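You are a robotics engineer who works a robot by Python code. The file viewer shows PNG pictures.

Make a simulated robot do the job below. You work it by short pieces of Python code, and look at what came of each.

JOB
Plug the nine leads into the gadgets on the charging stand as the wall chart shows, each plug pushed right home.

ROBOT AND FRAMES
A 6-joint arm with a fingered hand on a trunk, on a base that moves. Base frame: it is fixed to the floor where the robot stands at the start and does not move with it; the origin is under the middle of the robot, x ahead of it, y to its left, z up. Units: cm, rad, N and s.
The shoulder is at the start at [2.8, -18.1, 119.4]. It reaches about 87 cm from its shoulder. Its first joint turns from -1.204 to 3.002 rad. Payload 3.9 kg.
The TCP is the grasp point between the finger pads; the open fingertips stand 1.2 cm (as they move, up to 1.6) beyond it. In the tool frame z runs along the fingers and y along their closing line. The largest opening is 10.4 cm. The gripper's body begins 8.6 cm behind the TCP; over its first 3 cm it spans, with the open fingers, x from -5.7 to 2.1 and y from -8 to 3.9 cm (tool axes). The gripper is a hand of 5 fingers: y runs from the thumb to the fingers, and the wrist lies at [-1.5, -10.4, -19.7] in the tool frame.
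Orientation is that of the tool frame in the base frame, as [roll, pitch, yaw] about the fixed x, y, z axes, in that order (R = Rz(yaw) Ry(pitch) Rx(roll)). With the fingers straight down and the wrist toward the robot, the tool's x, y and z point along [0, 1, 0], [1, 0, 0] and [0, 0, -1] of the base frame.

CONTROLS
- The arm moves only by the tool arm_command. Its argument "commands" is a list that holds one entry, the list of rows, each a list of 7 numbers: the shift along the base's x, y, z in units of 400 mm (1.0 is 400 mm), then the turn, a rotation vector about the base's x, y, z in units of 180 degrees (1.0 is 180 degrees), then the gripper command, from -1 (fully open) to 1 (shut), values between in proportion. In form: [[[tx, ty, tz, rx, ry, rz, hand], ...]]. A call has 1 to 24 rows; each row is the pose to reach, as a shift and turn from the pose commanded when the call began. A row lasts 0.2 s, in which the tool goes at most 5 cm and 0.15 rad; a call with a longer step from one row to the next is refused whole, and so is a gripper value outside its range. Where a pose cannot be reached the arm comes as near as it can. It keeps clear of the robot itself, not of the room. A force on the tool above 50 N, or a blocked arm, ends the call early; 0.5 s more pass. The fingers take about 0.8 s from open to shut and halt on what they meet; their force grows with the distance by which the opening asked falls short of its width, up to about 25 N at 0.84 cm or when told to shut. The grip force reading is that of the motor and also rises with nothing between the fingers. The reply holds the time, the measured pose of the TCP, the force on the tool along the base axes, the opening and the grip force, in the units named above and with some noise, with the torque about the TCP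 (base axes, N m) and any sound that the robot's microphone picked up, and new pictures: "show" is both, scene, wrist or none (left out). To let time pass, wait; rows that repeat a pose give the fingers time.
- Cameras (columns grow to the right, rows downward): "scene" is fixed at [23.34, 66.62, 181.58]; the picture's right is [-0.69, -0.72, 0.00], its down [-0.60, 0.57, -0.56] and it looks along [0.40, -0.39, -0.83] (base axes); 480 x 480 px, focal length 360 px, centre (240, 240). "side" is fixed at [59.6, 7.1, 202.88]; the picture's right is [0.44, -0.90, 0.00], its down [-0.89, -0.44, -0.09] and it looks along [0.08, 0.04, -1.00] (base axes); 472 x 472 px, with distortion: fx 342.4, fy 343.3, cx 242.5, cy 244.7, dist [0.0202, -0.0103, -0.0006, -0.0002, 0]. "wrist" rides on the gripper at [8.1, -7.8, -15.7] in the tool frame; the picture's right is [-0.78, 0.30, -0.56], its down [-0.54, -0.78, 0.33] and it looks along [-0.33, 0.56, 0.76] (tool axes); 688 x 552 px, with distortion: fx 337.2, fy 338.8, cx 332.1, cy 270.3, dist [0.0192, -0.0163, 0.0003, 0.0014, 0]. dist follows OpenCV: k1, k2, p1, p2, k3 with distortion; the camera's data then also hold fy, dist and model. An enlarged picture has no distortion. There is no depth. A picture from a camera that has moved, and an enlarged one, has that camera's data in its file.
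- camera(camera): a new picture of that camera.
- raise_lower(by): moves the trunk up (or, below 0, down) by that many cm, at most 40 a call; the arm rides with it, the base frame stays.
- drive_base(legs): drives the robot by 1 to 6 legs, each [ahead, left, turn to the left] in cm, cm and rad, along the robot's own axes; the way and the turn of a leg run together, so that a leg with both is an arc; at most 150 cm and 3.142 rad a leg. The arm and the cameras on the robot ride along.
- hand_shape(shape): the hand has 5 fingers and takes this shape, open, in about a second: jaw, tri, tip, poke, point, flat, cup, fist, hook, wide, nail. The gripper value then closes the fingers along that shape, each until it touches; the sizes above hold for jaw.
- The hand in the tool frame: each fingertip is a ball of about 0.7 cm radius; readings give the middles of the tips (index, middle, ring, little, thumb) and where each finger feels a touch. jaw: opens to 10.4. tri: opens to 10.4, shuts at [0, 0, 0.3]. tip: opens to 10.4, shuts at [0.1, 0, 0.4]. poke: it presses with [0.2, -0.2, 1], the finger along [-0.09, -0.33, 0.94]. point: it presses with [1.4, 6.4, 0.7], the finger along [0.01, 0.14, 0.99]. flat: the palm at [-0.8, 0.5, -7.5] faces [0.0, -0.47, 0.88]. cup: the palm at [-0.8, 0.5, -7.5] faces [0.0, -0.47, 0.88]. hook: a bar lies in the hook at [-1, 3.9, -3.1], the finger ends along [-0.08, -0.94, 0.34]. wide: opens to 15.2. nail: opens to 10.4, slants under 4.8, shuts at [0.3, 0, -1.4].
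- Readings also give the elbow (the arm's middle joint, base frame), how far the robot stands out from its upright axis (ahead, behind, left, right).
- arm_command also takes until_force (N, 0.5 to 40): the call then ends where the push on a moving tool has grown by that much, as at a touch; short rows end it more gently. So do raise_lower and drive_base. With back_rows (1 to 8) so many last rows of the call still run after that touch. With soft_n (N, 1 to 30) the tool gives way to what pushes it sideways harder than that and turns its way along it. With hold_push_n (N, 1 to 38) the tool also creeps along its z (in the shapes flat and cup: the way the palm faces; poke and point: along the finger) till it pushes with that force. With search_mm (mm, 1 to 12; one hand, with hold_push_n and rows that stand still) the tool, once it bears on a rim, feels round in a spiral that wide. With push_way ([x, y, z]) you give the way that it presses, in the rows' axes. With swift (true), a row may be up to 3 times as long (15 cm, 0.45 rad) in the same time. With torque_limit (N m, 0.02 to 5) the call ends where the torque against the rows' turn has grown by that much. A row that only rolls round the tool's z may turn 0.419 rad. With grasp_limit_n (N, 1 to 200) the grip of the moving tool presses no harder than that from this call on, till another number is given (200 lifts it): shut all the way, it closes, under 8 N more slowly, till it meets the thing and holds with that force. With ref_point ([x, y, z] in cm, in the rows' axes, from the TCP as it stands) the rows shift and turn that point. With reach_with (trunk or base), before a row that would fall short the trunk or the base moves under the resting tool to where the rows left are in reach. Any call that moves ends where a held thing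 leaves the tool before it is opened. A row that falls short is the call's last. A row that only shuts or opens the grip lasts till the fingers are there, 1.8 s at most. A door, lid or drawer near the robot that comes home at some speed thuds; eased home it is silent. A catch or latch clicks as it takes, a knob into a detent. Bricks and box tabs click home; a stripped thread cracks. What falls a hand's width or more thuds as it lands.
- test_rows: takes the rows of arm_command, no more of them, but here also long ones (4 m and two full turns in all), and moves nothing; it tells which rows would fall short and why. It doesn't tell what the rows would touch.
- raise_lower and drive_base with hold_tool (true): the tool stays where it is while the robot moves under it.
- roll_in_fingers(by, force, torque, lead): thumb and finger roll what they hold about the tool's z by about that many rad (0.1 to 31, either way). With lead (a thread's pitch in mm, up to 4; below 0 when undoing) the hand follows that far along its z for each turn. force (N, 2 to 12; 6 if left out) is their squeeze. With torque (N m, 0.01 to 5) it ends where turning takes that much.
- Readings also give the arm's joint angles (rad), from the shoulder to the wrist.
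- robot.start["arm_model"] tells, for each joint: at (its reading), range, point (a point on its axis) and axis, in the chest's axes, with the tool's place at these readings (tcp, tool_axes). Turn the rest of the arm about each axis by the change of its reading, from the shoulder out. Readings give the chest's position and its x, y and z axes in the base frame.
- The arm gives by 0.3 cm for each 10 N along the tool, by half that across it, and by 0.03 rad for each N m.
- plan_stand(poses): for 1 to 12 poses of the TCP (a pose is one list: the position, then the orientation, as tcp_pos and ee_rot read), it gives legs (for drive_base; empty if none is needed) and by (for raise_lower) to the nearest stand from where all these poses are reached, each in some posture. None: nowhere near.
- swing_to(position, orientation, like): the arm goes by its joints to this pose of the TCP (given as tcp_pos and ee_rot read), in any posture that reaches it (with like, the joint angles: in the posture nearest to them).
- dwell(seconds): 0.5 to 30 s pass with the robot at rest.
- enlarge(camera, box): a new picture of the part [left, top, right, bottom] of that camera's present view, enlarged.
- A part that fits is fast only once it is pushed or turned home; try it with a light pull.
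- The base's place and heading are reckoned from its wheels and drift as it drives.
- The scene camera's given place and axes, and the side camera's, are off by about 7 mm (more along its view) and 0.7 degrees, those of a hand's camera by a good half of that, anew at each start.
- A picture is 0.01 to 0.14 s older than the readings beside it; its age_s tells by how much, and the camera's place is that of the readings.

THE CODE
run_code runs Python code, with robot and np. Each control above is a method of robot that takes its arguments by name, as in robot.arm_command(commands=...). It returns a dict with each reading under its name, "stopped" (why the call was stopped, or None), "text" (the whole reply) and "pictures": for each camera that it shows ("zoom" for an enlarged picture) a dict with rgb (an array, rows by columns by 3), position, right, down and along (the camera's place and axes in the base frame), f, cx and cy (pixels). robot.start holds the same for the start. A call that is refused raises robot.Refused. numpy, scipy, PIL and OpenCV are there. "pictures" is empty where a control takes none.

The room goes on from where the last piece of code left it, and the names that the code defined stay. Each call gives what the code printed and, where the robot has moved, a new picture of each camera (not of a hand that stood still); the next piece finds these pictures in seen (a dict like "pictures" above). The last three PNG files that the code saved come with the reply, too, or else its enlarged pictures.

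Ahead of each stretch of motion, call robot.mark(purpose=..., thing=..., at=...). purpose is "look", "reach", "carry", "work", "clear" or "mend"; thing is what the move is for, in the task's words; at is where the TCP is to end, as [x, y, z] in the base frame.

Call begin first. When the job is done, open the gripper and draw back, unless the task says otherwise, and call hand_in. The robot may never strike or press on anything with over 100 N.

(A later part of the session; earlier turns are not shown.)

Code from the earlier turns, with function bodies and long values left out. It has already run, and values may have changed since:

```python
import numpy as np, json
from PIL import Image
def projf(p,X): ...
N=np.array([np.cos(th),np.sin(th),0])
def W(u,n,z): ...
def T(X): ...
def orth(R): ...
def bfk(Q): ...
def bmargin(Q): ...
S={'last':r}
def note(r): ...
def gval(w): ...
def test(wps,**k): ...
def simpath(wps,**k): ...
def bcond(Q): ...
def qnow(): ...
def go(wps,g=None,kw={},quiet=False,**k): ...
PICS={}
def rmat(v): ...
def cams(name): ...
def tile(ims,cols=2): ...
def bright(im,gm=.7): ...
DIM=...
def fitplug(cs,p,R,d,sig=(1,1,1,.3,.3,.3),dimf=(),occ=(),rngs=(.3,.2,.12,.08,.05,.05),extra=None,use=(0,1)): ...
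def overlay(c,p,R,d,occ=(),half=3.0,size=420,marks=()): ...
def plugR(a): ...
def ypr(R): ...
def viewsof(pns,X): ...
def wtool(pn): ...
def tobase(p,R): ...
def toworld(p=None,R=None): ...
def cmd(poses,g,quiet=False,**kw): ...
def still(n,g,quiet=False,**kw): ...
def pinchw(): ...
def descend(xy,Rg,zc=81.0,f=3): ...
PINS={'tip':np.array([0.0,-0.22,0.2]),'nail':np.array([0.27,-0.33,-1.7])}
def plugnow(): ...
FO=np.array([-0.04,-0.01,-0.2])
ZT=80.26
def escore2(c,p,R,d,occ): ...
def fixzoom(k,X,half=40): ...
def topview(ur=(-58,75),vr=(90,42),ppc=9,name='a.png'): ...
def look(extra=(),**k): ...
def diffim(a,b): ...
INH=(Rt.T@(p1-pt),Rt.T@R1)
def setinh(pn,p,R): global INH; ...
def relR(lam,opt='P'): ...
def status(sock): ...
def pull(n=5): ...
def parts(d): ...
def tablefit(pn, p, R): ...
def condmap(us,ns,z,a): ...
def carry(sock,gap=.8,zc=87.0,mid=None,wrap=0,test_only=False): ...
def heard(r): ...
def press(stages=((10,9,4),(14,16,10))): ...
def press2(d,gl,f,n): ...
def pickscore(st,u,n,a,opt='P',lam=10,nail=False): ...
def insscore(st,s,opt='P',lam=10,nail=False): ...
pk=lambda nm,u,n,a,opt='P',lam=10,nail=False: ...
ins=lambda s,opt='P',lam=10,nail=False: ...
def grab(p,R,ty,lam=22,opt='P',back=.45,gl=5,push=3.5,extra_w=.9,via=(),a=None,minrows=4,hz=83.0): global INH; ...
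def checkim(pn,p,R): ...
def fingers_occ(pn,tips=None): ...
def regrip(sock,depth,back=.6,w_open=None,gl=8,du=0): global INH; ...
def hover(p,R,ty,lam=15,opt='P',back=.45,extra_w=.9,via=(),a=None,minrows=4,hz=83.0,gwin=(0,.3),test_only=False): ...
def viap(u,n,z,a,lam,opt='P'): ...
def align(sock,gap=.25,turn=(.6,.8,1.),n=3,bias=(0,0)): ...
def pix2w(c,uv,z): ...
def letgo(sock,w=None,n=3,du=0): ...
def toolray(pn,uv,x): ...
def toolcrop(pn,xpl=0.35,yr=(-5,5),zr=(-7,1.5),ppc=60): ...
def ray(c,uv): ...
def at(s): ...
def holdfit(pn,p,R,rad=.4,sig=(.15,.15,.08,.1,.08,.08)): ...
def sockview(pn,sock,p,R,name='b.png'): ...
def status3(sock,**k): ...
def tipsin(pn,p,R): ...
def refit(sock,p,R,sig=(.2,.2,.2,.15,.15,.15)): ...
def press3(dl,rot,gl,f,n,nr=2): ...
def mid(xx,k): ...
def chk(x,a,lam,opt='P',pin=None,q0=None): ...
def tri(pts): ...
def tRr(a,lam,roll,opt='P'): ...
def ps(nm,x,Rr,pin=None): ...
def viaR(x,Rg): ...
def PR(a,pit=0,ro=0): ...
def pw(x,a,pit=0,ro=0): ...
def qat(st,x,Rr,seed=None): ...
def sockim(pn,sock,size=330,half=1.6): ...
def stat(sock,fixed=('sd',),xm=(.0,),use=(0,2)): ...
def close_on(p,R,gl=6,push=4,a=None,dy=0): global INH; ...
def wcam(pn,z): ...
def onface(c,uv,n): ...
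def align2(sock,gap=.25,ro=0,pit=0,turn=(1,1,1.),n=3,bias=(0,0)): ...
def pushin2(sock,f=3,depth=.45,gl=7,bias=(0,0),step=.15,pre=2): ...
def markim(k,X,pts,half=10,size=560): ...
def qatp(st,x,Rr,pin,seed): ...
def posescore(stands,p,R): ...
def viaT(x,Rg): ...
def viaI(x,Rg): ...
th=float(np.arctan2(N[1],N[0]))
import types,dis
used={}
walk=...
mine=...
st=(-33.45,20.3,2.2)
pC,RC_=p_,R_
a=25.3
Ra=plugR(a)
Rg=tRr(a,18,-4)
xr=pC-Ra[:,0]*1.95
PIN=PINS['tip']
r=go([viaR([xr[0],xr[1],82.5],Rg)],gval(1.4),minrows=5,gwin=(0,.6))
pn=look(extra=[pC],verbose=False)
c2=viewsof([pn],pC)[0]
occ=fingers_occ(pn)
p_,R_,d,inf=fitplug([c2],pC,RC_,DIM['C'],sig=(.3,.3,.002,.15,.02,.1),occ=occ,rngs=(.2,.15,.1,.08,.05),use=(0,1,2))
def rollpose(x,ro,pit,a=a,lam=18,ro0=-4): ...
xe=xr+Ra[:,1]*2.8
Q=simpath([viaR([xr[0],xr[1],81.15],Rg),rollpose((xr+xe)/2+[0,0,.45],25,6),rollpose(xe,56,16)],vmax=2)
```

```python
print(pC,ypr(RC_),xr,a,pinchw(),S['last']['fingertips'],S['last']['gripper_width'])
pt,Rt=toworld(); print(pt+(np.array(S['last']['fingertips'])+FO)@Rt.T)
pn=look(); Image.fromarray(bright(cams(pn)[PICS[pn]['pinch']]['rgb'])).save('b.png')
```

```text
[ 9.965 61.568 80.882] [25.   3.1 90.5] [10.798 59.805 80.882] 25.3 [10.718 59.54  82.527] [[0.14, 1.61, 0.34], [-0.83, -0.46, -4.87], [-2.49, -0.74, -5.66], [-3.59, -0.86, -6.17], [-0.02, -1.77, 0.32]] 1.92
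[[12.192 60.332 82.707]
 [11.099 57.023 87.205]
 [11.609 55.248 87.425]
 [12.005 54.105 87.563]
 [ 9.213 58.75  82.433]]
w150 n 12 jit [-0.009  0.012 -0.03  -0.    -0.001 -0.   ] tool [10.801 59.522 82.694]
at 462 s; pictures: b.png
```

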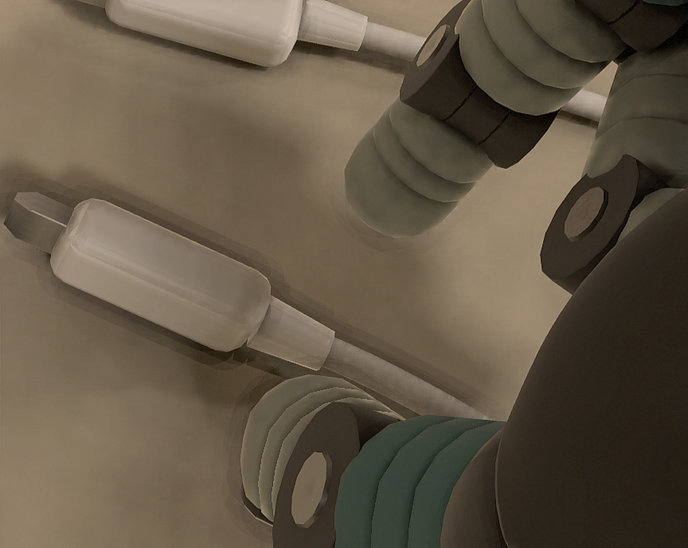

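```python
Rg0=tRr(25.3,18,-4)
def rp(x,aa,ro,pit):
    Q_=PR(aa,pit,0)@rmat(np.radians([ro,0,0]))@plugR(25.3).T; return viaR(x,Q_@Rg0)
for (ue,ne,ae) in [(9.2,66,22),(8.8,66.5,15),(9.2,67,25),(9.2,67,30)]:
    wps=[viaR([xr[0],xr[1],80.95],Rg0),rp([xr[0]-.3,xr[1]+.8,82.2],25.3,0,4),rp([(xr[0]+ue)/2-.3,(xr[1]+ne)/2+1,82.8],(25.3+ae)/2,10,8),rp([ue,ne,82.6],ae,35,12),rp([ue,ne,82.0],ae,55,16)]
    Q=simpath(wps,vmax=2); print(ue,ne,ae,np.round(bcond(Q),2)); print(test(wps,vmax=2)[:200])
    p_,R_=wps[-1]; 
pw_,Rw_=toworld()
x=np.array([9.2,66,82.0]); Rg=PR(22,16,0)@rmat(np.radians([55,0,0]))@plugR(25.3).T@Rg0
pt=x-Rg@PIN
print(pt+np.array([[0.1,.95,.35],[-0.83,-0.46,-4.87],[-2.49,-0.74,-5.66],[-3.59,-0.86,-6.17],[0,-1.1,.3],[0,3.9,-8.6],[0,6.5,-4],[-5.7,3.9,-8.6]])@Rg.T)
```

```text
rows 10 err 0.0001 margin 0.04 min|j6| 1.25 maxstep 0.20 end [ 0.536  0.686  1.318  0.814 -1.967  1.363]
9.2 66 22 [-0.1  -0.16 -0.18 -0.22 -0.24 -0.25 -0.26 -0.26 -0.26 -0.25 -0.24]
every row is in reach
fingertips at the last pose, as now bent (base frame): [[64.6, 14.6, 80.6], [65.5, 12.1, 85.6], [64.2, 10.9, 86.5], [63.5, 10.1, 87.0], [63.7, 16.5, 83.2]]
rows 11 err 0.0001 margin 0.06 min|j6| 1.26 maxstep 0.19 end [ 0.507  0.7    1.36   0.855 -1.946  1.514]
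8.8 66.5 15 [-0.1  -0.15 -0.18 -0.22 -0.25 -0.26 -0.27 -0.27 -0.27 -0.26 -0.25 -0.24]
every row is in reach
fingertips at the last pose, as now bent (base frame): [[64.9, 15.1, 80.6], [65.4, 12.5, 85.6], [64.0, 11.5, 86.5], [63.2, 10.7, 87.0], [64.1, 17.1, 83.2]]
rows 11 err 0.0001 margin 0.03 min|j6| 1.26 maxstep 0.18 end [ 0.606  0.644  1.232  0.736 -1.974  1.264]
9.2 67 25 [-0.1  -0.15 -0.18 -0.21 -0.24 -0.26 -0.27 -0.28 -0.27 -0.26 -0.24 -0.23]
every row is in reach
fingertips at the last pose, as now bent (base frame): [[65.6, 15.0, 80.6], [66.6, 12.5, 85.6], [65.4, 11.3, 86.5], [64.7, 10.4, 87.0], [64.5, 16.9, 83.2]]
rows 11 err 0.0001 margin 0.02 min|j6| 1.26 maxstep 0.18 end [ 0.637  0.623  1.192  0.688 -1.983  1.154]
9.2 67 30 [-0.1  -0.15 -0.18 -0.2  -0.24 -0.25 -0.27 -0.28 -0.28 -0.26 -0.24 -0.23]
every row is in reach
fingertips at the last pose, as now bent (base frame): [[65.7, 15.0, 80.6], [66.8, 12.7, 85.6], [65.8, 11.3, 86.5], [65.2, 10.4, 87.0], [64.4, 16.8, 83.2]]
[[ 9.737 66.109 81.104]
 [12.767 65.945 85.675]
 [13.394 64.417 86.531]
 [13.843 63.406 87.04 ]
 [ 8.427 65.942 82.676]
 [18.286 67.502 84.819]
 [16.631 66.888 79.839]
 [19.083 61.874 85.248]]
at 462 s; pictures: scene, wrist, side
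```

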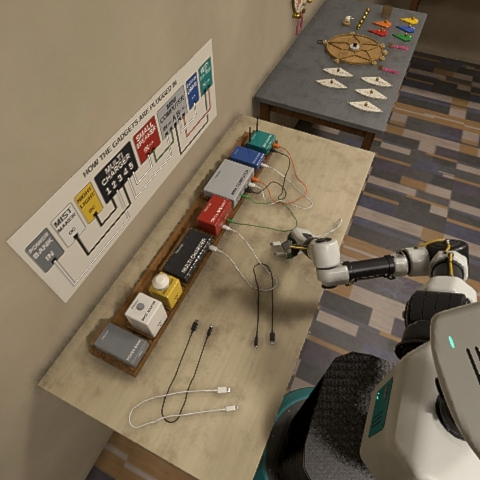

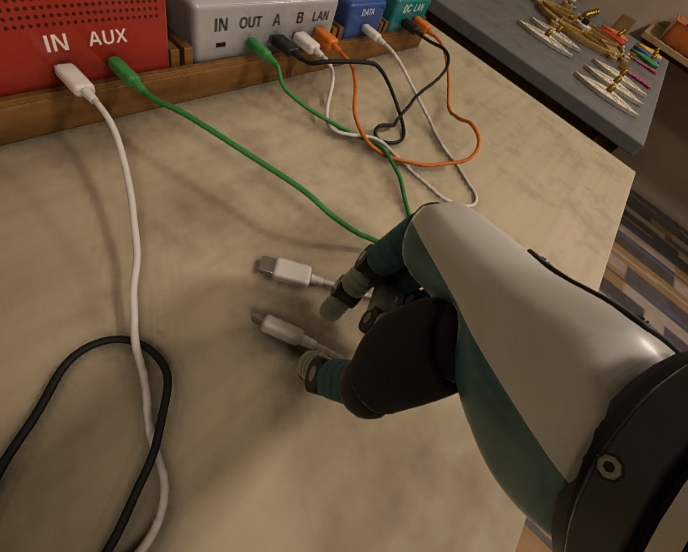

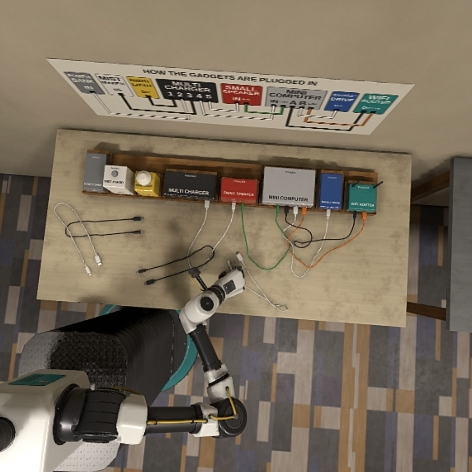

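```python
robot.mark(purpose='mend',thing='small white plug standing on its edge',at=list(map(float,viaR([xr[0],xr[1],80.95],Rg0)[0])))
r=descend(xr,Rg0,zc=81.0,f=2.5); go_=S['g']
r=still(5,[go_,1.0,1.0,1.0,1.0],grasp_limit_n=4,hold_push_n=1.5,push_way=[0,0,-1]); print(r['fingertips'],pinchw())
pn=look(); Image.fromarray(bright(cams(pn)[PICS[pn]['pinch']]['rgb'])).save('b.png')
```

```text
t 464.1 tcp [10.781 59.375 81.33 ] F [-0.295 -0.207  1.2  ] w 1.51 gf 0.0 q [-0.405  0.897  2.122  0.014 -1.26   1.841] stop stopped in row 7: the force on the tool changed by as much as was asked; the commanded pose now lies on the row's line, as far along as the tool got
    ['touch: [-, -, -, -, [-0.62, -1.61, 1.13]]', "joints allow a turn about the tool's z of: [0.873, -0.175]", "stopped in row 7: the force on the tool changed by as much as was asked; the commanded pose now lies on the row's line, as far along as the tool got"]
pinch at [10.942 59.916 81.207]
t 466.0 tcp [10.858 59.27  81.43 ] F [ 0.336 -0.239  1.8  ] w 0.0 gf 3.8 q [-0.412  0.906  2.124  0.016 -1.257  1.852] stop None
    ['mean force: [-0.46, -0.16, 1.63]', 'touch: [[0.18, 0.34, 0.78], -, -, -, [-0.01, -0.05, 0.81]]', "joints allow a turn about the tool's z of: [0.873, -0.175]"]
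[[0.08, 0.72, 0.54], [-0.84, -0.38, -5.39], [-2.46, -0.58, -6.15], [-3.72, -0.68, -6.83], [-0.02, -0.46, 0.32]] [11.018 59.81  81.307]
w151 n 6 jit [-0.037  0.015  0.025  0.     0.    -0.   ] tool [11.027 59.752 81.389]
at 466 s; pictures: scene, wrist, side, b.png
```

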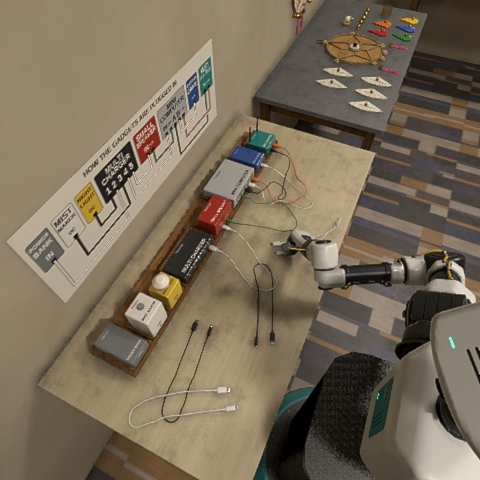

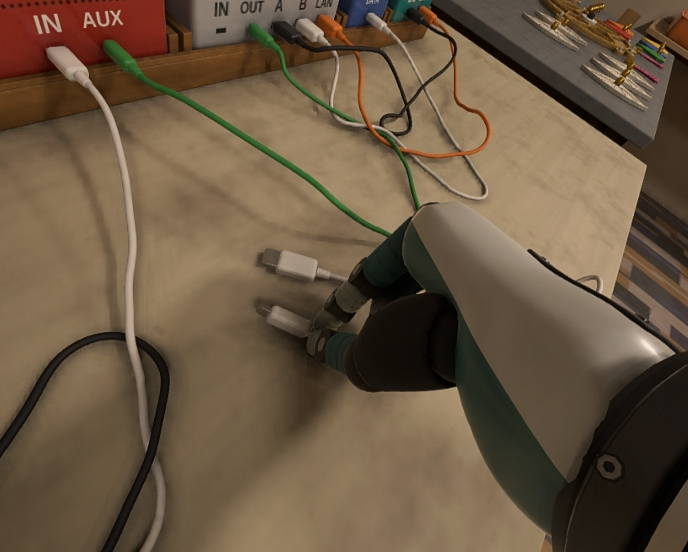

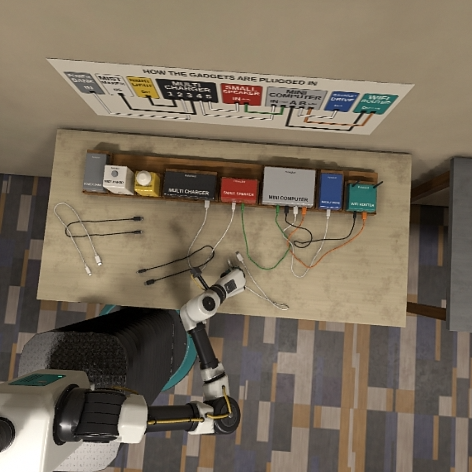

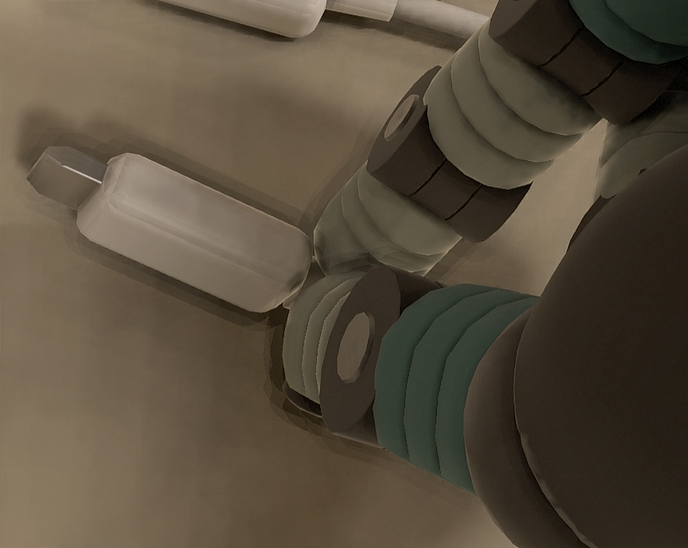

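```python
c=cams(pn)[PICS[pn]['pinch']]; occ=fingers_occ(pn); d=DIM['C']; out=[]
csd=fixzoom('sd',pC); csc=fixzoom('sc',pC)
for ro in (0,15,30,45,60,75,105,120,135,150,165):
    hz=(0.615*abs(np.sin(np.radians(ro)))+0.39*abs(np.cos(np.radians(ro))))-(.1 if ro%90 else 0)
    best=None
    for du in (-.3,0,.3):
        p0=np.array([pC[0]+du*.9+.1,pC[1]+du*.42,ZT+hz]); R0=PR(25,0,ro)
        p1,R1,_,inf=fitplug([c],p0,R0,d,sig=(.3,.3,.08,.1,.1,.1),occ=occ,rngs=(.25,.15,.1,.07,.05))
        e=escore2(c,p1,R1,d,occ)
        if best is None or e>best[0]: best=(e,p1,R1,inf['inl'])
    print(ro,round(best[0],2),best[1],ypr(best[2]),best[3]); out.append(best)
out.sort(key=lambda x:-x[0])
Image.fromarray(tile([overlay(c,o[1],o[2],d,occ,size=440) for o in out[:3]],3)).save('a.png')
Image.fromarray(tile([np.array(Image.fromarray(bright(x['rgb'])).resize((600,600))) for x in (csd,csc)],2)).save('b.png')
```

```text
0 3.26 [10.375 61.779 80.624] [22.3 -3.  31.5] [0.83]
15 3.27 [10.358 61.769 80.661] [22.2 -3.1 32.3] [0.83]
30 3.27 [10.352 61.762 80.675] [22.4 -2.5 32.8] [0.85]
45 3.47 [10.172 61.61  81.117] [24.1  1.  35.8] [0.81]
60 2.44 [10.138 61.654 80.91 ] [24.2  0.5 55.2] [0.53]
75 3.84 [10.192 61.655 81.015] [28.2  9.  89.9] [0.98]
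105 3.84 [10.166 61.643 81.071] [28.5  9.5 90. ] [0.98]
120 3.7 [10.283 61.696 80.822] [27.5  7.4 92.2] [0.92]
135 2.44 [10.14  61.601 80.96 ] [ 24.3   1.4 132. ] [0.62]
150 2.32 [10.163 61.607 80.922] [ 25.2   2.1 146.7] [0.7]
165 2.34 [10.222 61.641 80.799] [ 23.8   0.8 164.3] [0.48]
at 466 s; pictures: a.png, b.png
```

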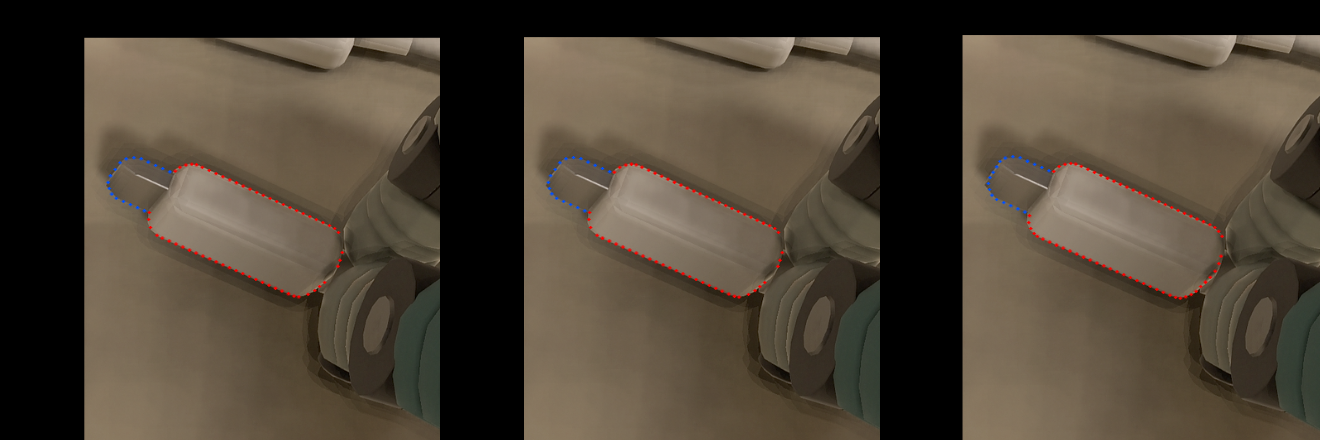

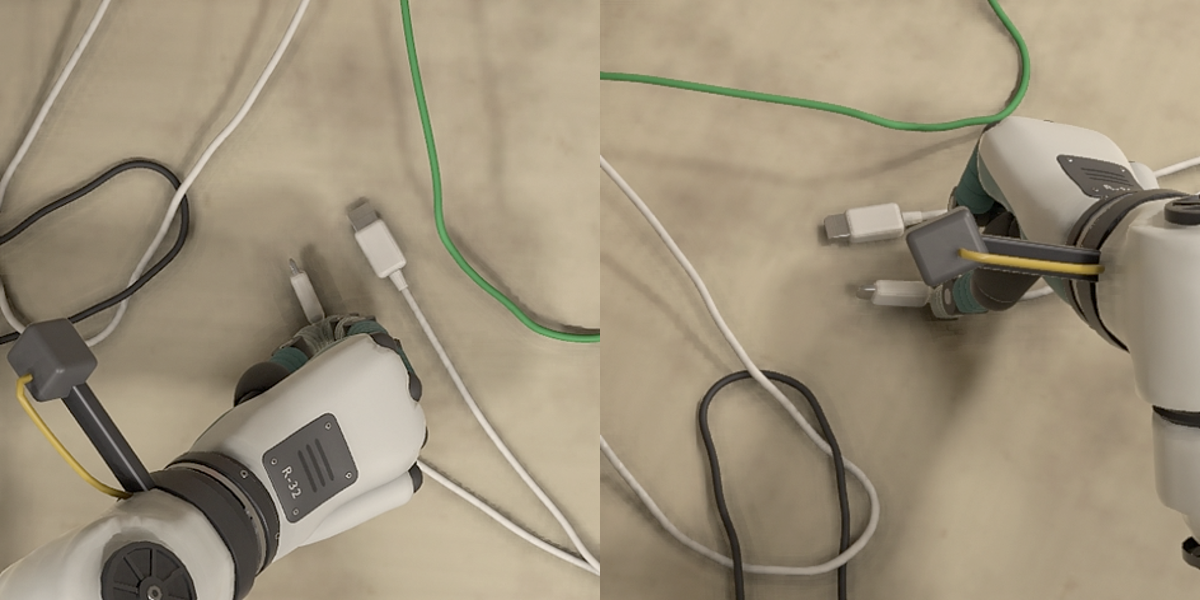

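```python
pB,RB=out[0][1],out[0][2]; S['ty']='C'; setinh(pn,pB,RB); print(INH[0])
pw_,Rw=toworld()
r=cmd([tobase(pw_+[0,0,.4],Rw),tobase(pw_+[0,0,.8],Rw)],1.0)
pn=look(); c=cams(pn)[PICS[pn]['pinch']]; p,R=plugnow()
Image.fromarray(bright(overlay(c,p,R,DIM['C'],fingers_occ(pn),size=600,half=3.2))).save('a.png')
```

```text
[1.873 0.008 0.955]
t 466.7 tcp [10.793 59.187 82.21 ] F [0.554 0.32  0.1  ] w 0.0 gf 4.0 q [-0.435  0.962  2.147  0.038 -1.265  1.899] stop None
    ["joints allow a turn about the tool's z of: [0.873, 0.0]"]
w152 n 11 jit [ 0.01   0.023  0.027  0.    -0.001 -0.   ] tool [10.997 59.733 82.117]
at 467 s; pictures: scene, wrist, side, a.png
```

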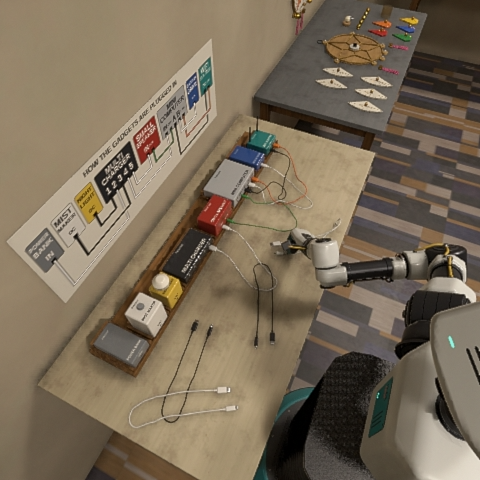

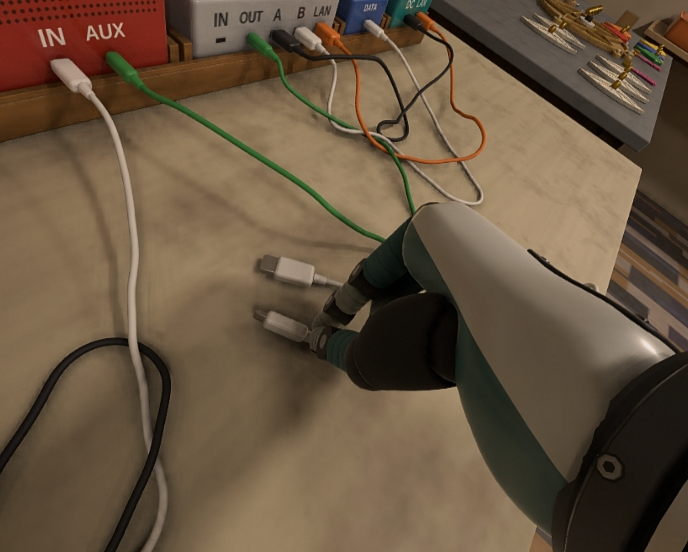

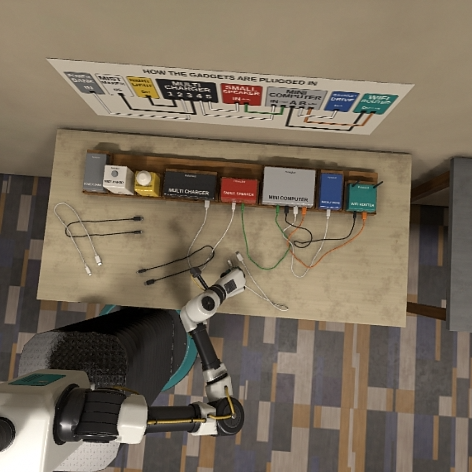

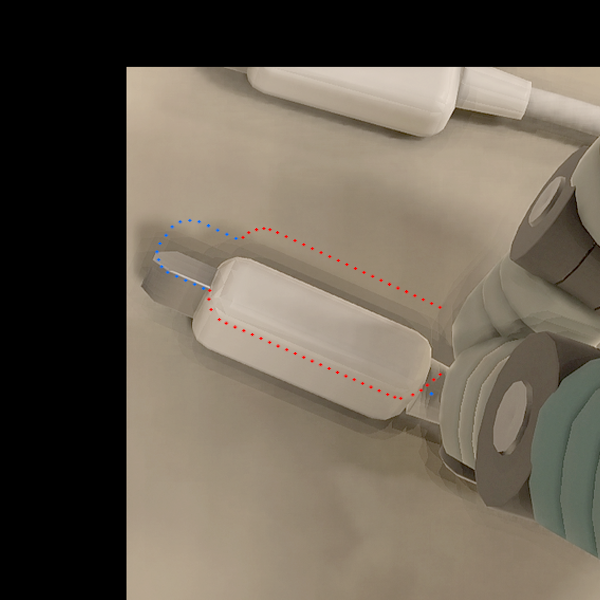

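```python
occ=fingers_occ(pn); d=DIM['C']
p0=np.array([10.1,61.6,ZT+.615]); pC,RC_,_,inf=fitplug([c],p0,PR(25,0,90),d,sig=(.3,.3,.02,.1,.02,.1),occ=occ,rngs=(.25,.15,.1,.07,.05)); print(pC,ypr(RC_),inf['inl'])
a=float(ypr(RC_)[0]); fw,lf=plugR(a)[:,0],plugR(a)[:,1]
PINS['poke']=np.array([.26,.03,.34])
for lam,ro in [(10,-38),(15,-38),(20,-38),(10,-30)]:
    Rg=tRr(a,lam,ro); x=pC+lf*.3+[0,0,2.6]
    wps=[tobase(pinchw()+[0,0,1.2]-toworld()[1]@PIN,toworld()[1]),tobase(x-Rg@PINS['poke'],Rg)]
    Q=simpath(wps); print(lam,ro,np.round(bcond(Q),2)); print(test(wps)[:300])
```

```text
[10.073 61.688 81.128] [25.8  2.8 88.6] [0.92]
rows 6 err 0.0000 margin 0.35 min|j6| 1.14 maxstep 0.24 end [-0.223  0.314  1.906 -0.974 -1.136  1.554]
10 -38 [-0.12 -0.1  -0.19 -0.27 -0.34 -0.38 -0.37]
every row is in reach
fingertips at the last pose, as now bent (base frame): [[60.6, 12.9, 84.0], [56.2, 14.3, 87.9], [54.7, 13.2, 88.1], [53.6, 12.5, 88.4], [59.9, 13.3, 83.7]]
rows 6 err 0.0000 margin 0.35 min|j6| 1.07 maxstep 0.24 end [-0.279  0.369  1.921 -0.957 -1.074  1.666]
15 -38 [-0.12 -0.1  -0.18 -0.25 -0.32 -0.36 -0.35]
every row is in reach
fingertips at the last pose, as now bent (base frame): [[60.6, 13.0, 84.0], [56.0, 13.9, 87.8], [54.5, 12.7, 87.9], [53.5, 11.9, 88.0], [59.9, 13.3, 83.7]]
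rows 6 err 0.0001 margin 0.35 min|j6| 1.01 maxstep 0.23 end [-0.336  0.43   1.924 -0.958 -1.01   1.799]
20 -38 [-0.12 -0.1  -0.17 -0.23 -0.3  -0.34 -0.33]
every row is in reach
fingertips at the last pose, as now bent (base frame): [[60.6, 13.0, 84.0], [55.8, 13.4, 87.6], [54.4, 12.2, 87.5], [53.4, 11.3, 87.6], [60.0, 13.2, 83.6]]
rows 5 err 0.0000 margin 0.35 min|j6| 1.23 maxstep 0.24 end [-0.197  0.356  1.982 -0.755 -1.232  1.439]
10 -30 [-0.12 -0.1  -0.19 -0.26 -0.34 -0.37]
every row is in reach
fingertips at the last pose, as now bent (base frame): [[60.7, 12.9, 84.0], [56.7, 13.9, 88.4], [55.2, 12.8, 88.7], [54.1, 12.1, 89.0], [59.9, 13.3, 83.7]]
at 467 s; pictures: scene, wrist, side
```

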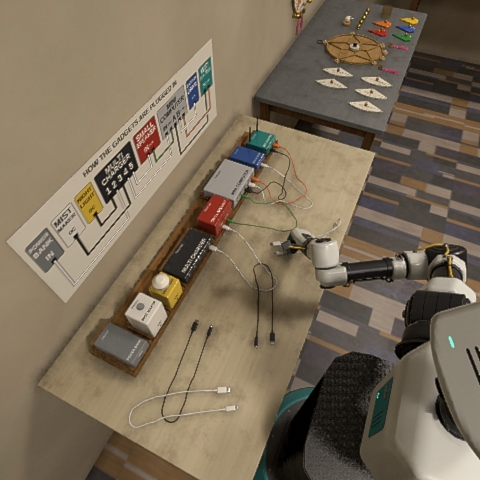

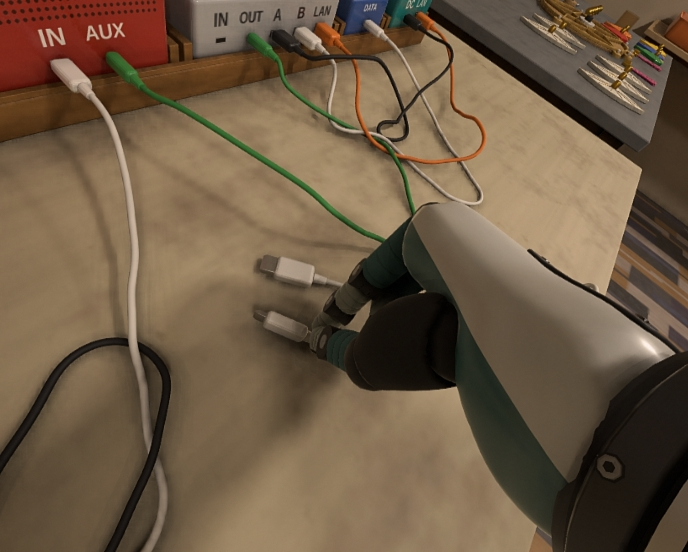

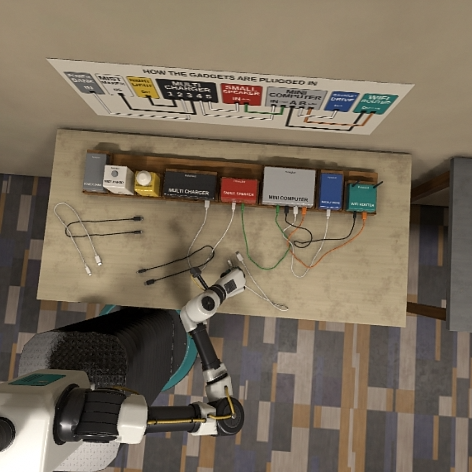

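```python
def jointsw(q):
    r=S['last']; c_=np.array(r['chest position']); Rc=orth(np.array(r['chest axes']).T); pc,_,ax,pt=bfk(np.atleast_2d(q)); return np.array([T(c_+Rc@x) for x in pt[0]])
pC,RC_,_,inf=fitplug([c],p0,PR(25,0,90),d,sig=(.3,.02,.3,.1,.1,.02),occ=occ,rngs=(.25,.15,.1,.07,.05)); print(pC,ypr(RC_),inf['inl'])
a=float(ypr(RC_)[0]); fw,lf=plugR(a)[:,0],plugR(a)[:,1]
Rg=tRr(a,12,-36); x=pC+lf*.3+[0,0,2.9]
wps=[tobase(pinchw()+[0,0,1.2]-toworld()[1]@PIN,toworld()[1]),tobase(x-Rg@PINS['poke'],Rg)]
Q=simpath(wps); print(jointsw(Q[-1]))
assert jointsw(Q[-1])[:,2].min()>88
robot.mark(purpose='mend',thing='small white plug standing on its edge',at=list(map(float,wps[-1][0])))
r=go(wps,1.0)
r=note(robot.hand_shape(shape='poke')); S['g']=-1.; PIN=PINS['poke']; print(r['fingertips'],r['gripper_width'])
pn=look(); Image.fromarray(bright(cams(pn)[PICS[pn]['pinch']]['rgb'])).save('b.png')
```

```text
[10.186 61.741 80.876] [25.2  1.2 90.3] [0.91]
rows 6 err 0.0000 margin 0.35 min|j6| 1.14 maxstep 0.23 end [-0.232  0.341  1.93  -0.911 -1.141  1.562]
[[-22.213  22.591 119.68 ]
 [-15.248  22.843 119.682]
 [ -3.978  17.006  88.966]
 [ -4.535  26.845  86.572]
 [ -5.63   47.246  93.313]
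 [ -1.322  50.305  91.779]]
Traceback (most recent call last):
  File "code299", line 8, in <module>
    assert jointsw(Q[-1])[:,2].min()>88
           ^^^^^^^^^^^^^^^^^^^^^^^^^^^^
AssertionError
at 467 s; pictures: none, as the robot has not moved
```

```python
robot.mark(purpose='mend',thing='small white plug standing on its edge',at=list(map(float,wps[-1][0])))
r=go(wps,1.0)
r=note(robot.hand_shape(shape='poke')); S['g']=-1.; PIN=PINS['poke']; print(r['fingertips'],r['gripper_width'])
pn=look(); Image.fromarray(bright(cams(pn)[PICS[pn]['pinch']]['rgb'])).save('b.png')
```

```text
t 468.3 tcp [ 9.761 60.804 83.96 ] F [-0.041  0.445  0.1  ] w 0.0 gf 3.7 q [-0.234  0.333  1.939 -0.918 -1.145  1.552] stop None
    ["joints allow a turn about the tool's z of: [1.396, -1.047]"]
[[0.01, 1.52, 0.62], [-0.91, -0.33, -4.02], [-2.51, -0.69, -4.97], [-3.82, -0.82, -5.46], [3.58, 3.9, -2.98]] 0.0
w153 n 10 jit [0.168 0.127 0.063 0.001 0.    0.   ] tool [10.043 61.233 84.018]
at 470 s; pictures: scene, wrist, side, b.png
```

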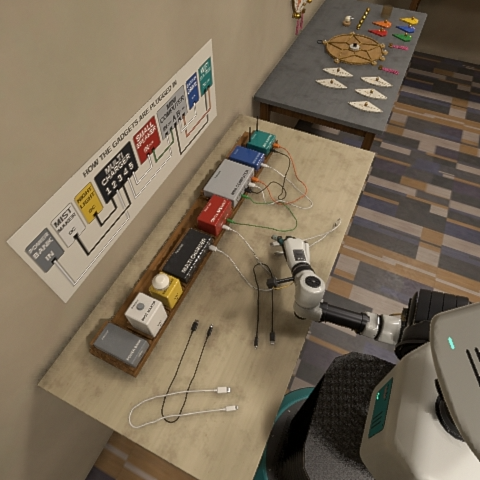

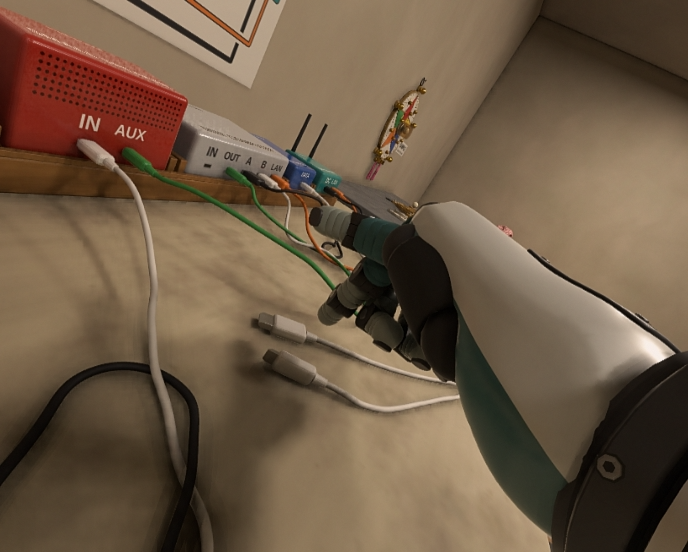

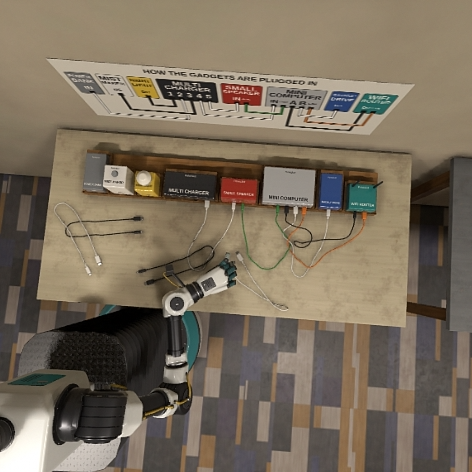

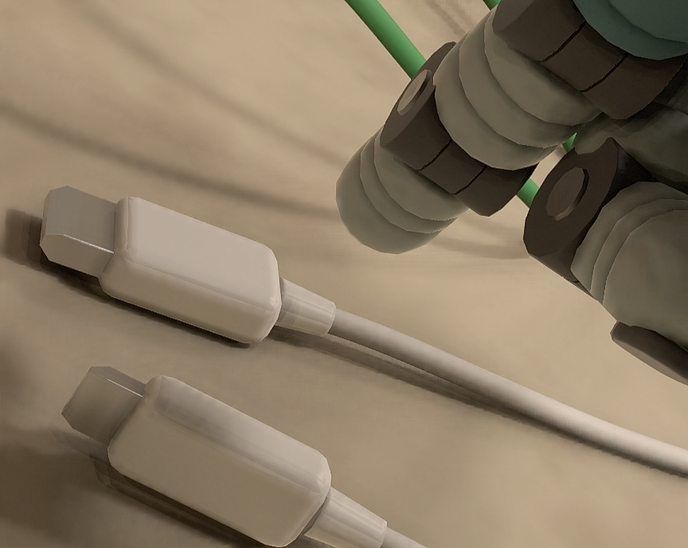

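```python
print(PICS[pn]['rd']['fingertips'],PICS[pn]['rd']['shape'],S['last']['fingertips'],S['last']['clock'])
cs=viewsof([pn],pC)+viewsof(['w152'],pC)+[fixzoom('sd',pC)]
print(len(cs))
p1,R1,_,inf=fitplug(cs,pC,RC_,d,sig=(.3,.1,.3,.1,.1,.05),occ=fingers_occ('w152'),rngs=(.25,.15,.1,.07,.05)); print(p1,ypr(R1),inf['inl'])
p2,R2,_,inf=fitplug(cs[:-1],pC,RC_,d,sig=(.3,.1,.3,.1,.1,.05),occ=fingers_occ('w152'),rngs=(.25,.15,.1,.07,.05)); print(p2,ypr(R2),inf['inl'])
Image.fromarray(tile([overlay(x,p1,R1,d,size=400) for x in cs],len(cs))).save('a.png')
pt,Rt=toworld(); tipw=pt+Rt@(np.array(S['last']['fingertips'][0])+FO); print(tipw,(tipw-p1)@plugR(a),FO)
```

```text
[[0.01, 1.52, 0.62], [-0.91, -0.33, -4.02], [-2.51, -0.69, -4.97], [-3.82, -0.82, -5.46], [3.58, 3.9, -2.98]] poke [[0.01, 1.52, 0.62], [-0.91, -0.33, -4.02], [-2.51, -0.69, -4.97], [-3.82, -0.82, -5.46], [3.58, 3.9, -2.98]] 469.9
3
[10.157 61.701 80.96 ] [26.   2.7 90.1] [0.74, 0.93, 0.28]
[10.171 61.704 80.939] [26.7  3.7 89.3] [0.78, 0.94]
[11.346 61.908 84.569] [-0.319 -1.164  3.609] [-0.04 -0.01 -0.2 ]
at 470 s; pictures: a.png
```

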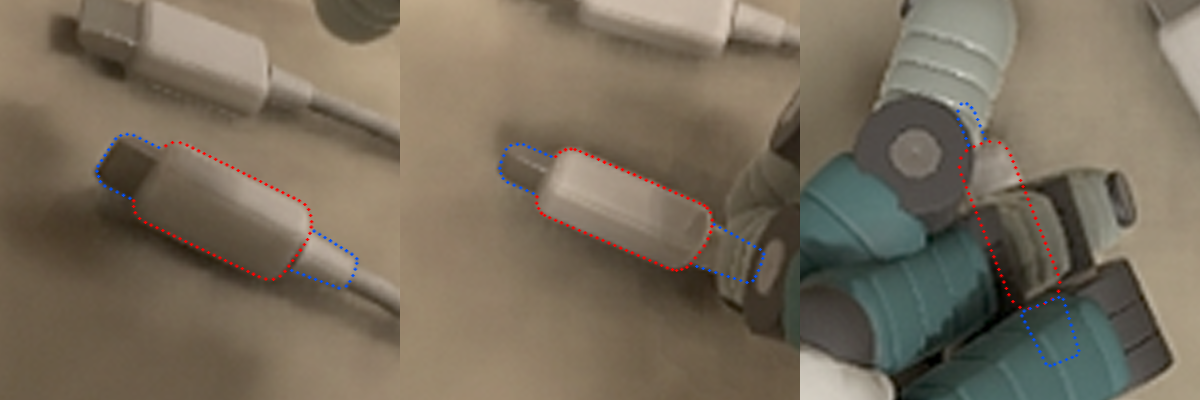

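```python
print(S['last']['text'])
z1=fixzoom('sd',[8,60,87],9); z2=fixzoom('sc',[8,60,87],9)
Image.fromarray(tile([np.array(Image.fromarray(bright(x['rgb'])).resize((640,640))) for x in (z1,z2)],2)).save('b.png')
```

```text
clock: 469.9
tcp_pos: [60.02, 12.99, 84.05]
ee_rot: [2.506, -0.168, 0.939]
ft_force: [-1.0, -0.2, -0.4]
moment: [-0.02, 0.03, 0.0]
gripper_width: 0.0
finger_force: 0.1
shape: poke
fingertips: [[0.01, 1.52, 0.62], [-0.91, -0.33, -4.02], [-2.51, -0.69, -4.97], [-3.82, -0.82, -5.46], [3.58, 3.9, -2.98]]
joint angles: [-0.236, 0.339, 0.0, 1.943, -0.913, -1.147, 1.552]
elbow: [14.21, 10.17, 88.91]
trunk travel left (down, up): [-30.2, 15.5]
robot x, y, heading: [6.78, 38.55, 0.41]
stands out: [43.7, 31.7, 28.4, 47.9]
chest position: [5.22, 37.43, 119.78]
chest axes: [[0.9161, 0.3957, -0.0644], [-0.3964, 0.9181, 0.0027], [0.0603, 0.023, 0.9979]]
at 470 s; pictures: b.png
```

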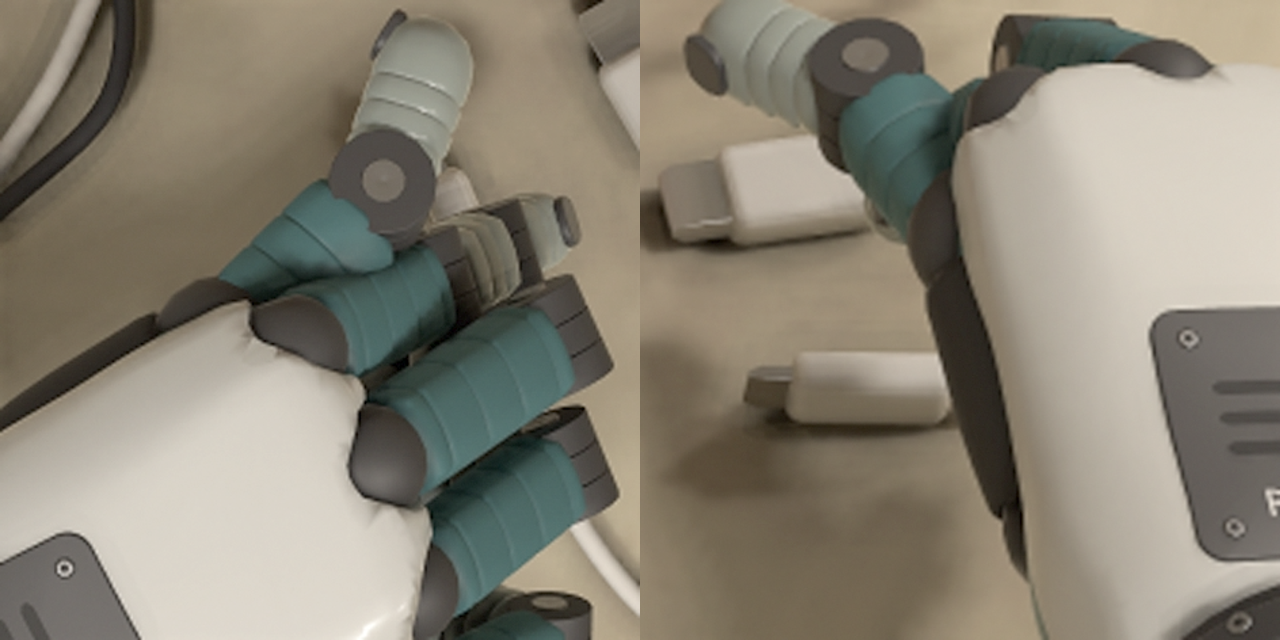

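```python
pC=np.array([10.165,61.705,ZT+.615]); a=25.8; fw,lf=plugR(a)[:,0],plugR(a)[:,1]
PIN=np.array(S['last']['fingertips'][0])+FO
Rg=tRr(a,12,-33); x=pC+lf*.3-fw*.1+[0,0,.615+.7+.45]
wps=[viaR(x+[0,0,.6],Rg),viaR(x,Rg)]
robot.mark(purpose='mend',thing='small white plug standing on its edge',at=list(map(float,wps[-1][0])))
r=go(wps,-1.0,minrows=4); print(r['fingertips'])
pn=look(); c=cams(pn)[PICS[pn]['pinch']]
p1,R1,_,inf=fitplug([c],pC,PR(a,0,90),d,sig=(.3,.02,.3,.1,.1,.02),occ=fingers_occ(pn)[:1],rngs=(.25,.15,.1,.07,.05)); print(p1,ypr(R1),inf['inl'])
pt,Rt=wtool(pn); tipw=pt+Rt@(np.array(r['fingertips'][0])+FO); print(tipw,(tipw-p1)@plugR(a),(tipw-pC)@plugR(a))
Image.fromarray(bright(overlay(c,p1,R1,d,size=640,half=3))).save('a.png')
```

```text
t 471.1 tcp [ 8.173 60.339 82.14 ] F [0.13  0.057 0.4  ] w 0.0 gf 0.2 q [-0.243  0.286  1.934 -0.906 -1.121  1.534] stop None
    ["joints allow a turn about the tool's z of: [1.396, -1.222]"]
[[0.44, -0.94, -0.01], [-0.99, -0.41, -4.63], [-2.44, -0.71, -5.45], [-3.67, -0.95, -6.17], [1.51, 0.93, -3.96]]
w154 n 11 jit [ 0.169  0.088  0.024  0.    -0.001  0.   ] tool [ 8.547 60.902 82.213]
[10.286 61.719 80.876] [21.2  0.6 90.9] [0.64]
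[ 7.538 60.799 81.935] [0.368 2.874 1.059] [0.328 2.76  1.06 ]
at 471 s; pictures: scene, wrist, side, a.png
```

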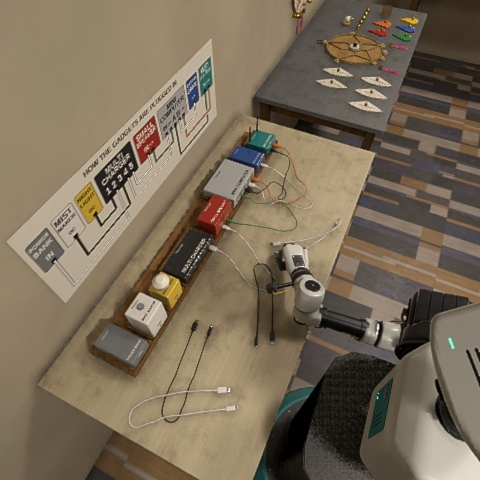

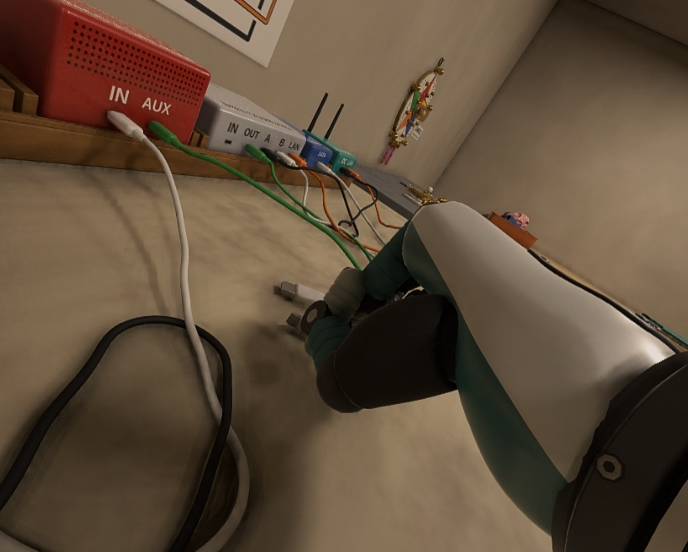

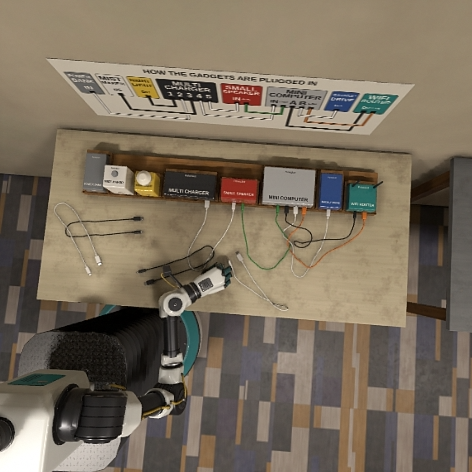

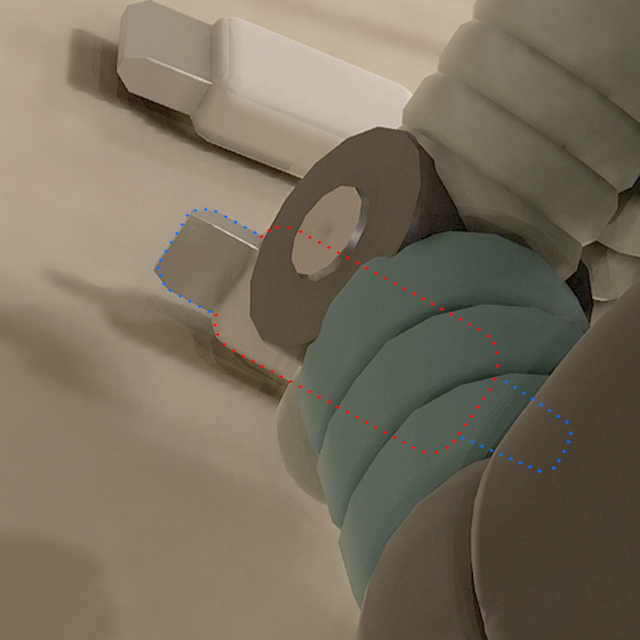

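```python
r=note(robot.dwell(seconds=0.8)); print(r['fingertips'],r['finger_force'],r.get('touch'))
pn=look(); c=cams(pn)[PICS[pn]['pinch']]; print(PICS[pn]['rd']['fingertips'])
pt,Rt=wtool(pn); tipw=pt+Rt@(np.array(r['fingertips'][0])+FO); print(tipw,(tipw-pC)@plugR(a))
Image.fromarray(bright(overlay(c,pC,PR(a,0,90),d,size=640,half=4))).save('a.png')
```

```text
[[0.44, -0.94, -0.01], [-0.99, -0.41, -4.63], [-2.44, -0.71, -5.45], [-3.67, -0.95, -6.17], [1.51, 0.93, -3.96]] 0.1 None
w155 n 11 jit [ 0.17   0.089  0.023  0.    -0.001  0.   ] tool [ 8.549 60.894 82.207]
[[0.44, -0.94, -0.01], [-0.99, -0.41, -4.63], [-2.44, -0.71, -5.45], [-3.67, -0.95, -6.17], [1.51, 0.93, -3.96]]
[ 7.539 60.791 81.93 ] [0.32  2.762 1.055]
at 472 s; pictures: scene, wrist, side, a.png
```

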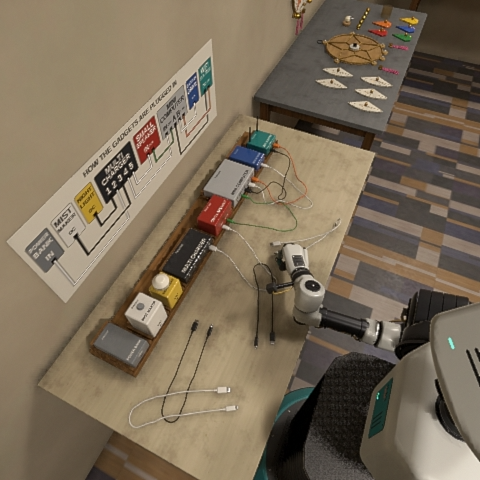

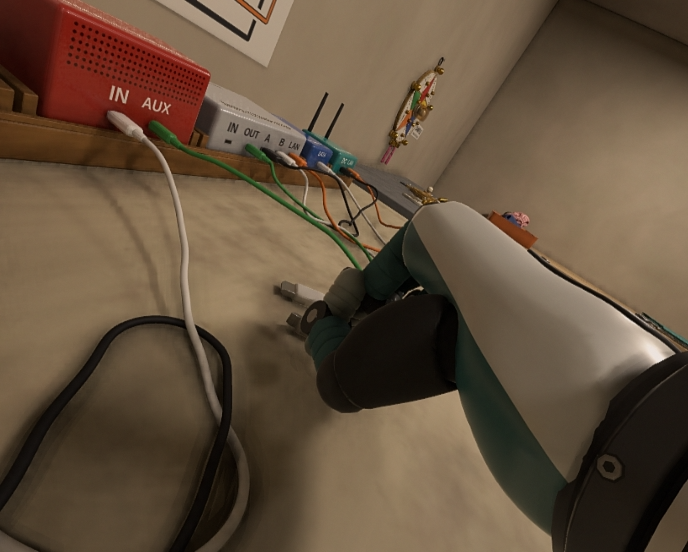

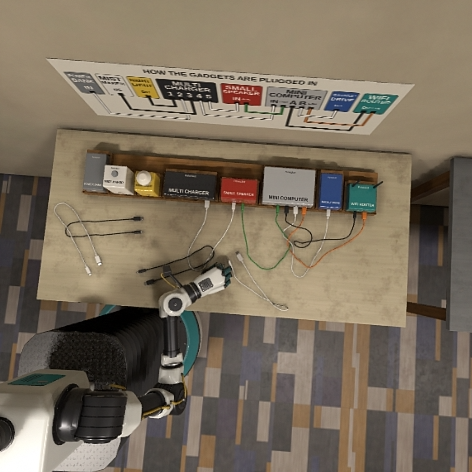

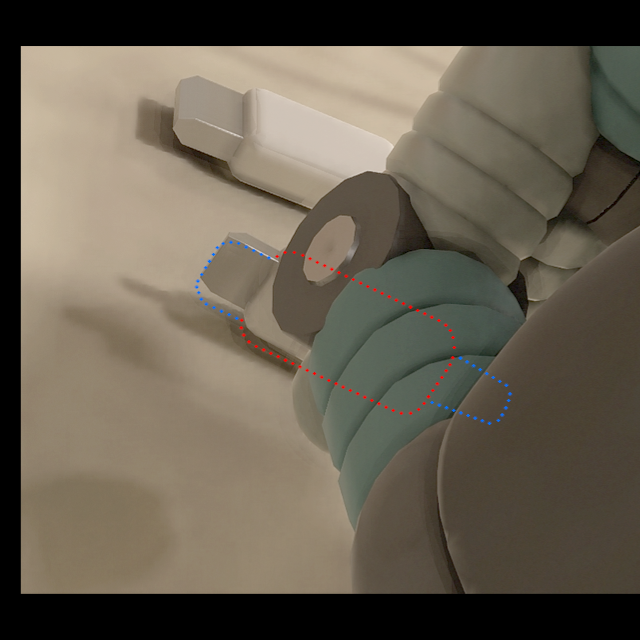

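```python
z1=fixzoom('sd',[8.5,61,82.5],4); z2=fixzoom('sc',[8.5,61,82.5],4)
def mk(c,pts,size=640):
    im=Image.fromarray(bright(c['rgb'])); k=size/im.size[0]; im=im.resize((size,int(im.size[1]*k))); dr=ImageDraw.Draw(im)
    for u_,v_ in projf(c,np.array(pts))*k: dr.ellipse([u_-3,v_-3,u_+3,v_+3],fill=(255,0,0))
    return np.array(im)
from PIL import ImageDraw
Image.fromarray(tile([mk(x,[tipw]) for x in (z1,z2)],2)).save('b.png')
Image.fromarray(mk(c,[tipw],688)).save('a.png')
```

```text
at 472 s; pictures: b.png, a.png
```

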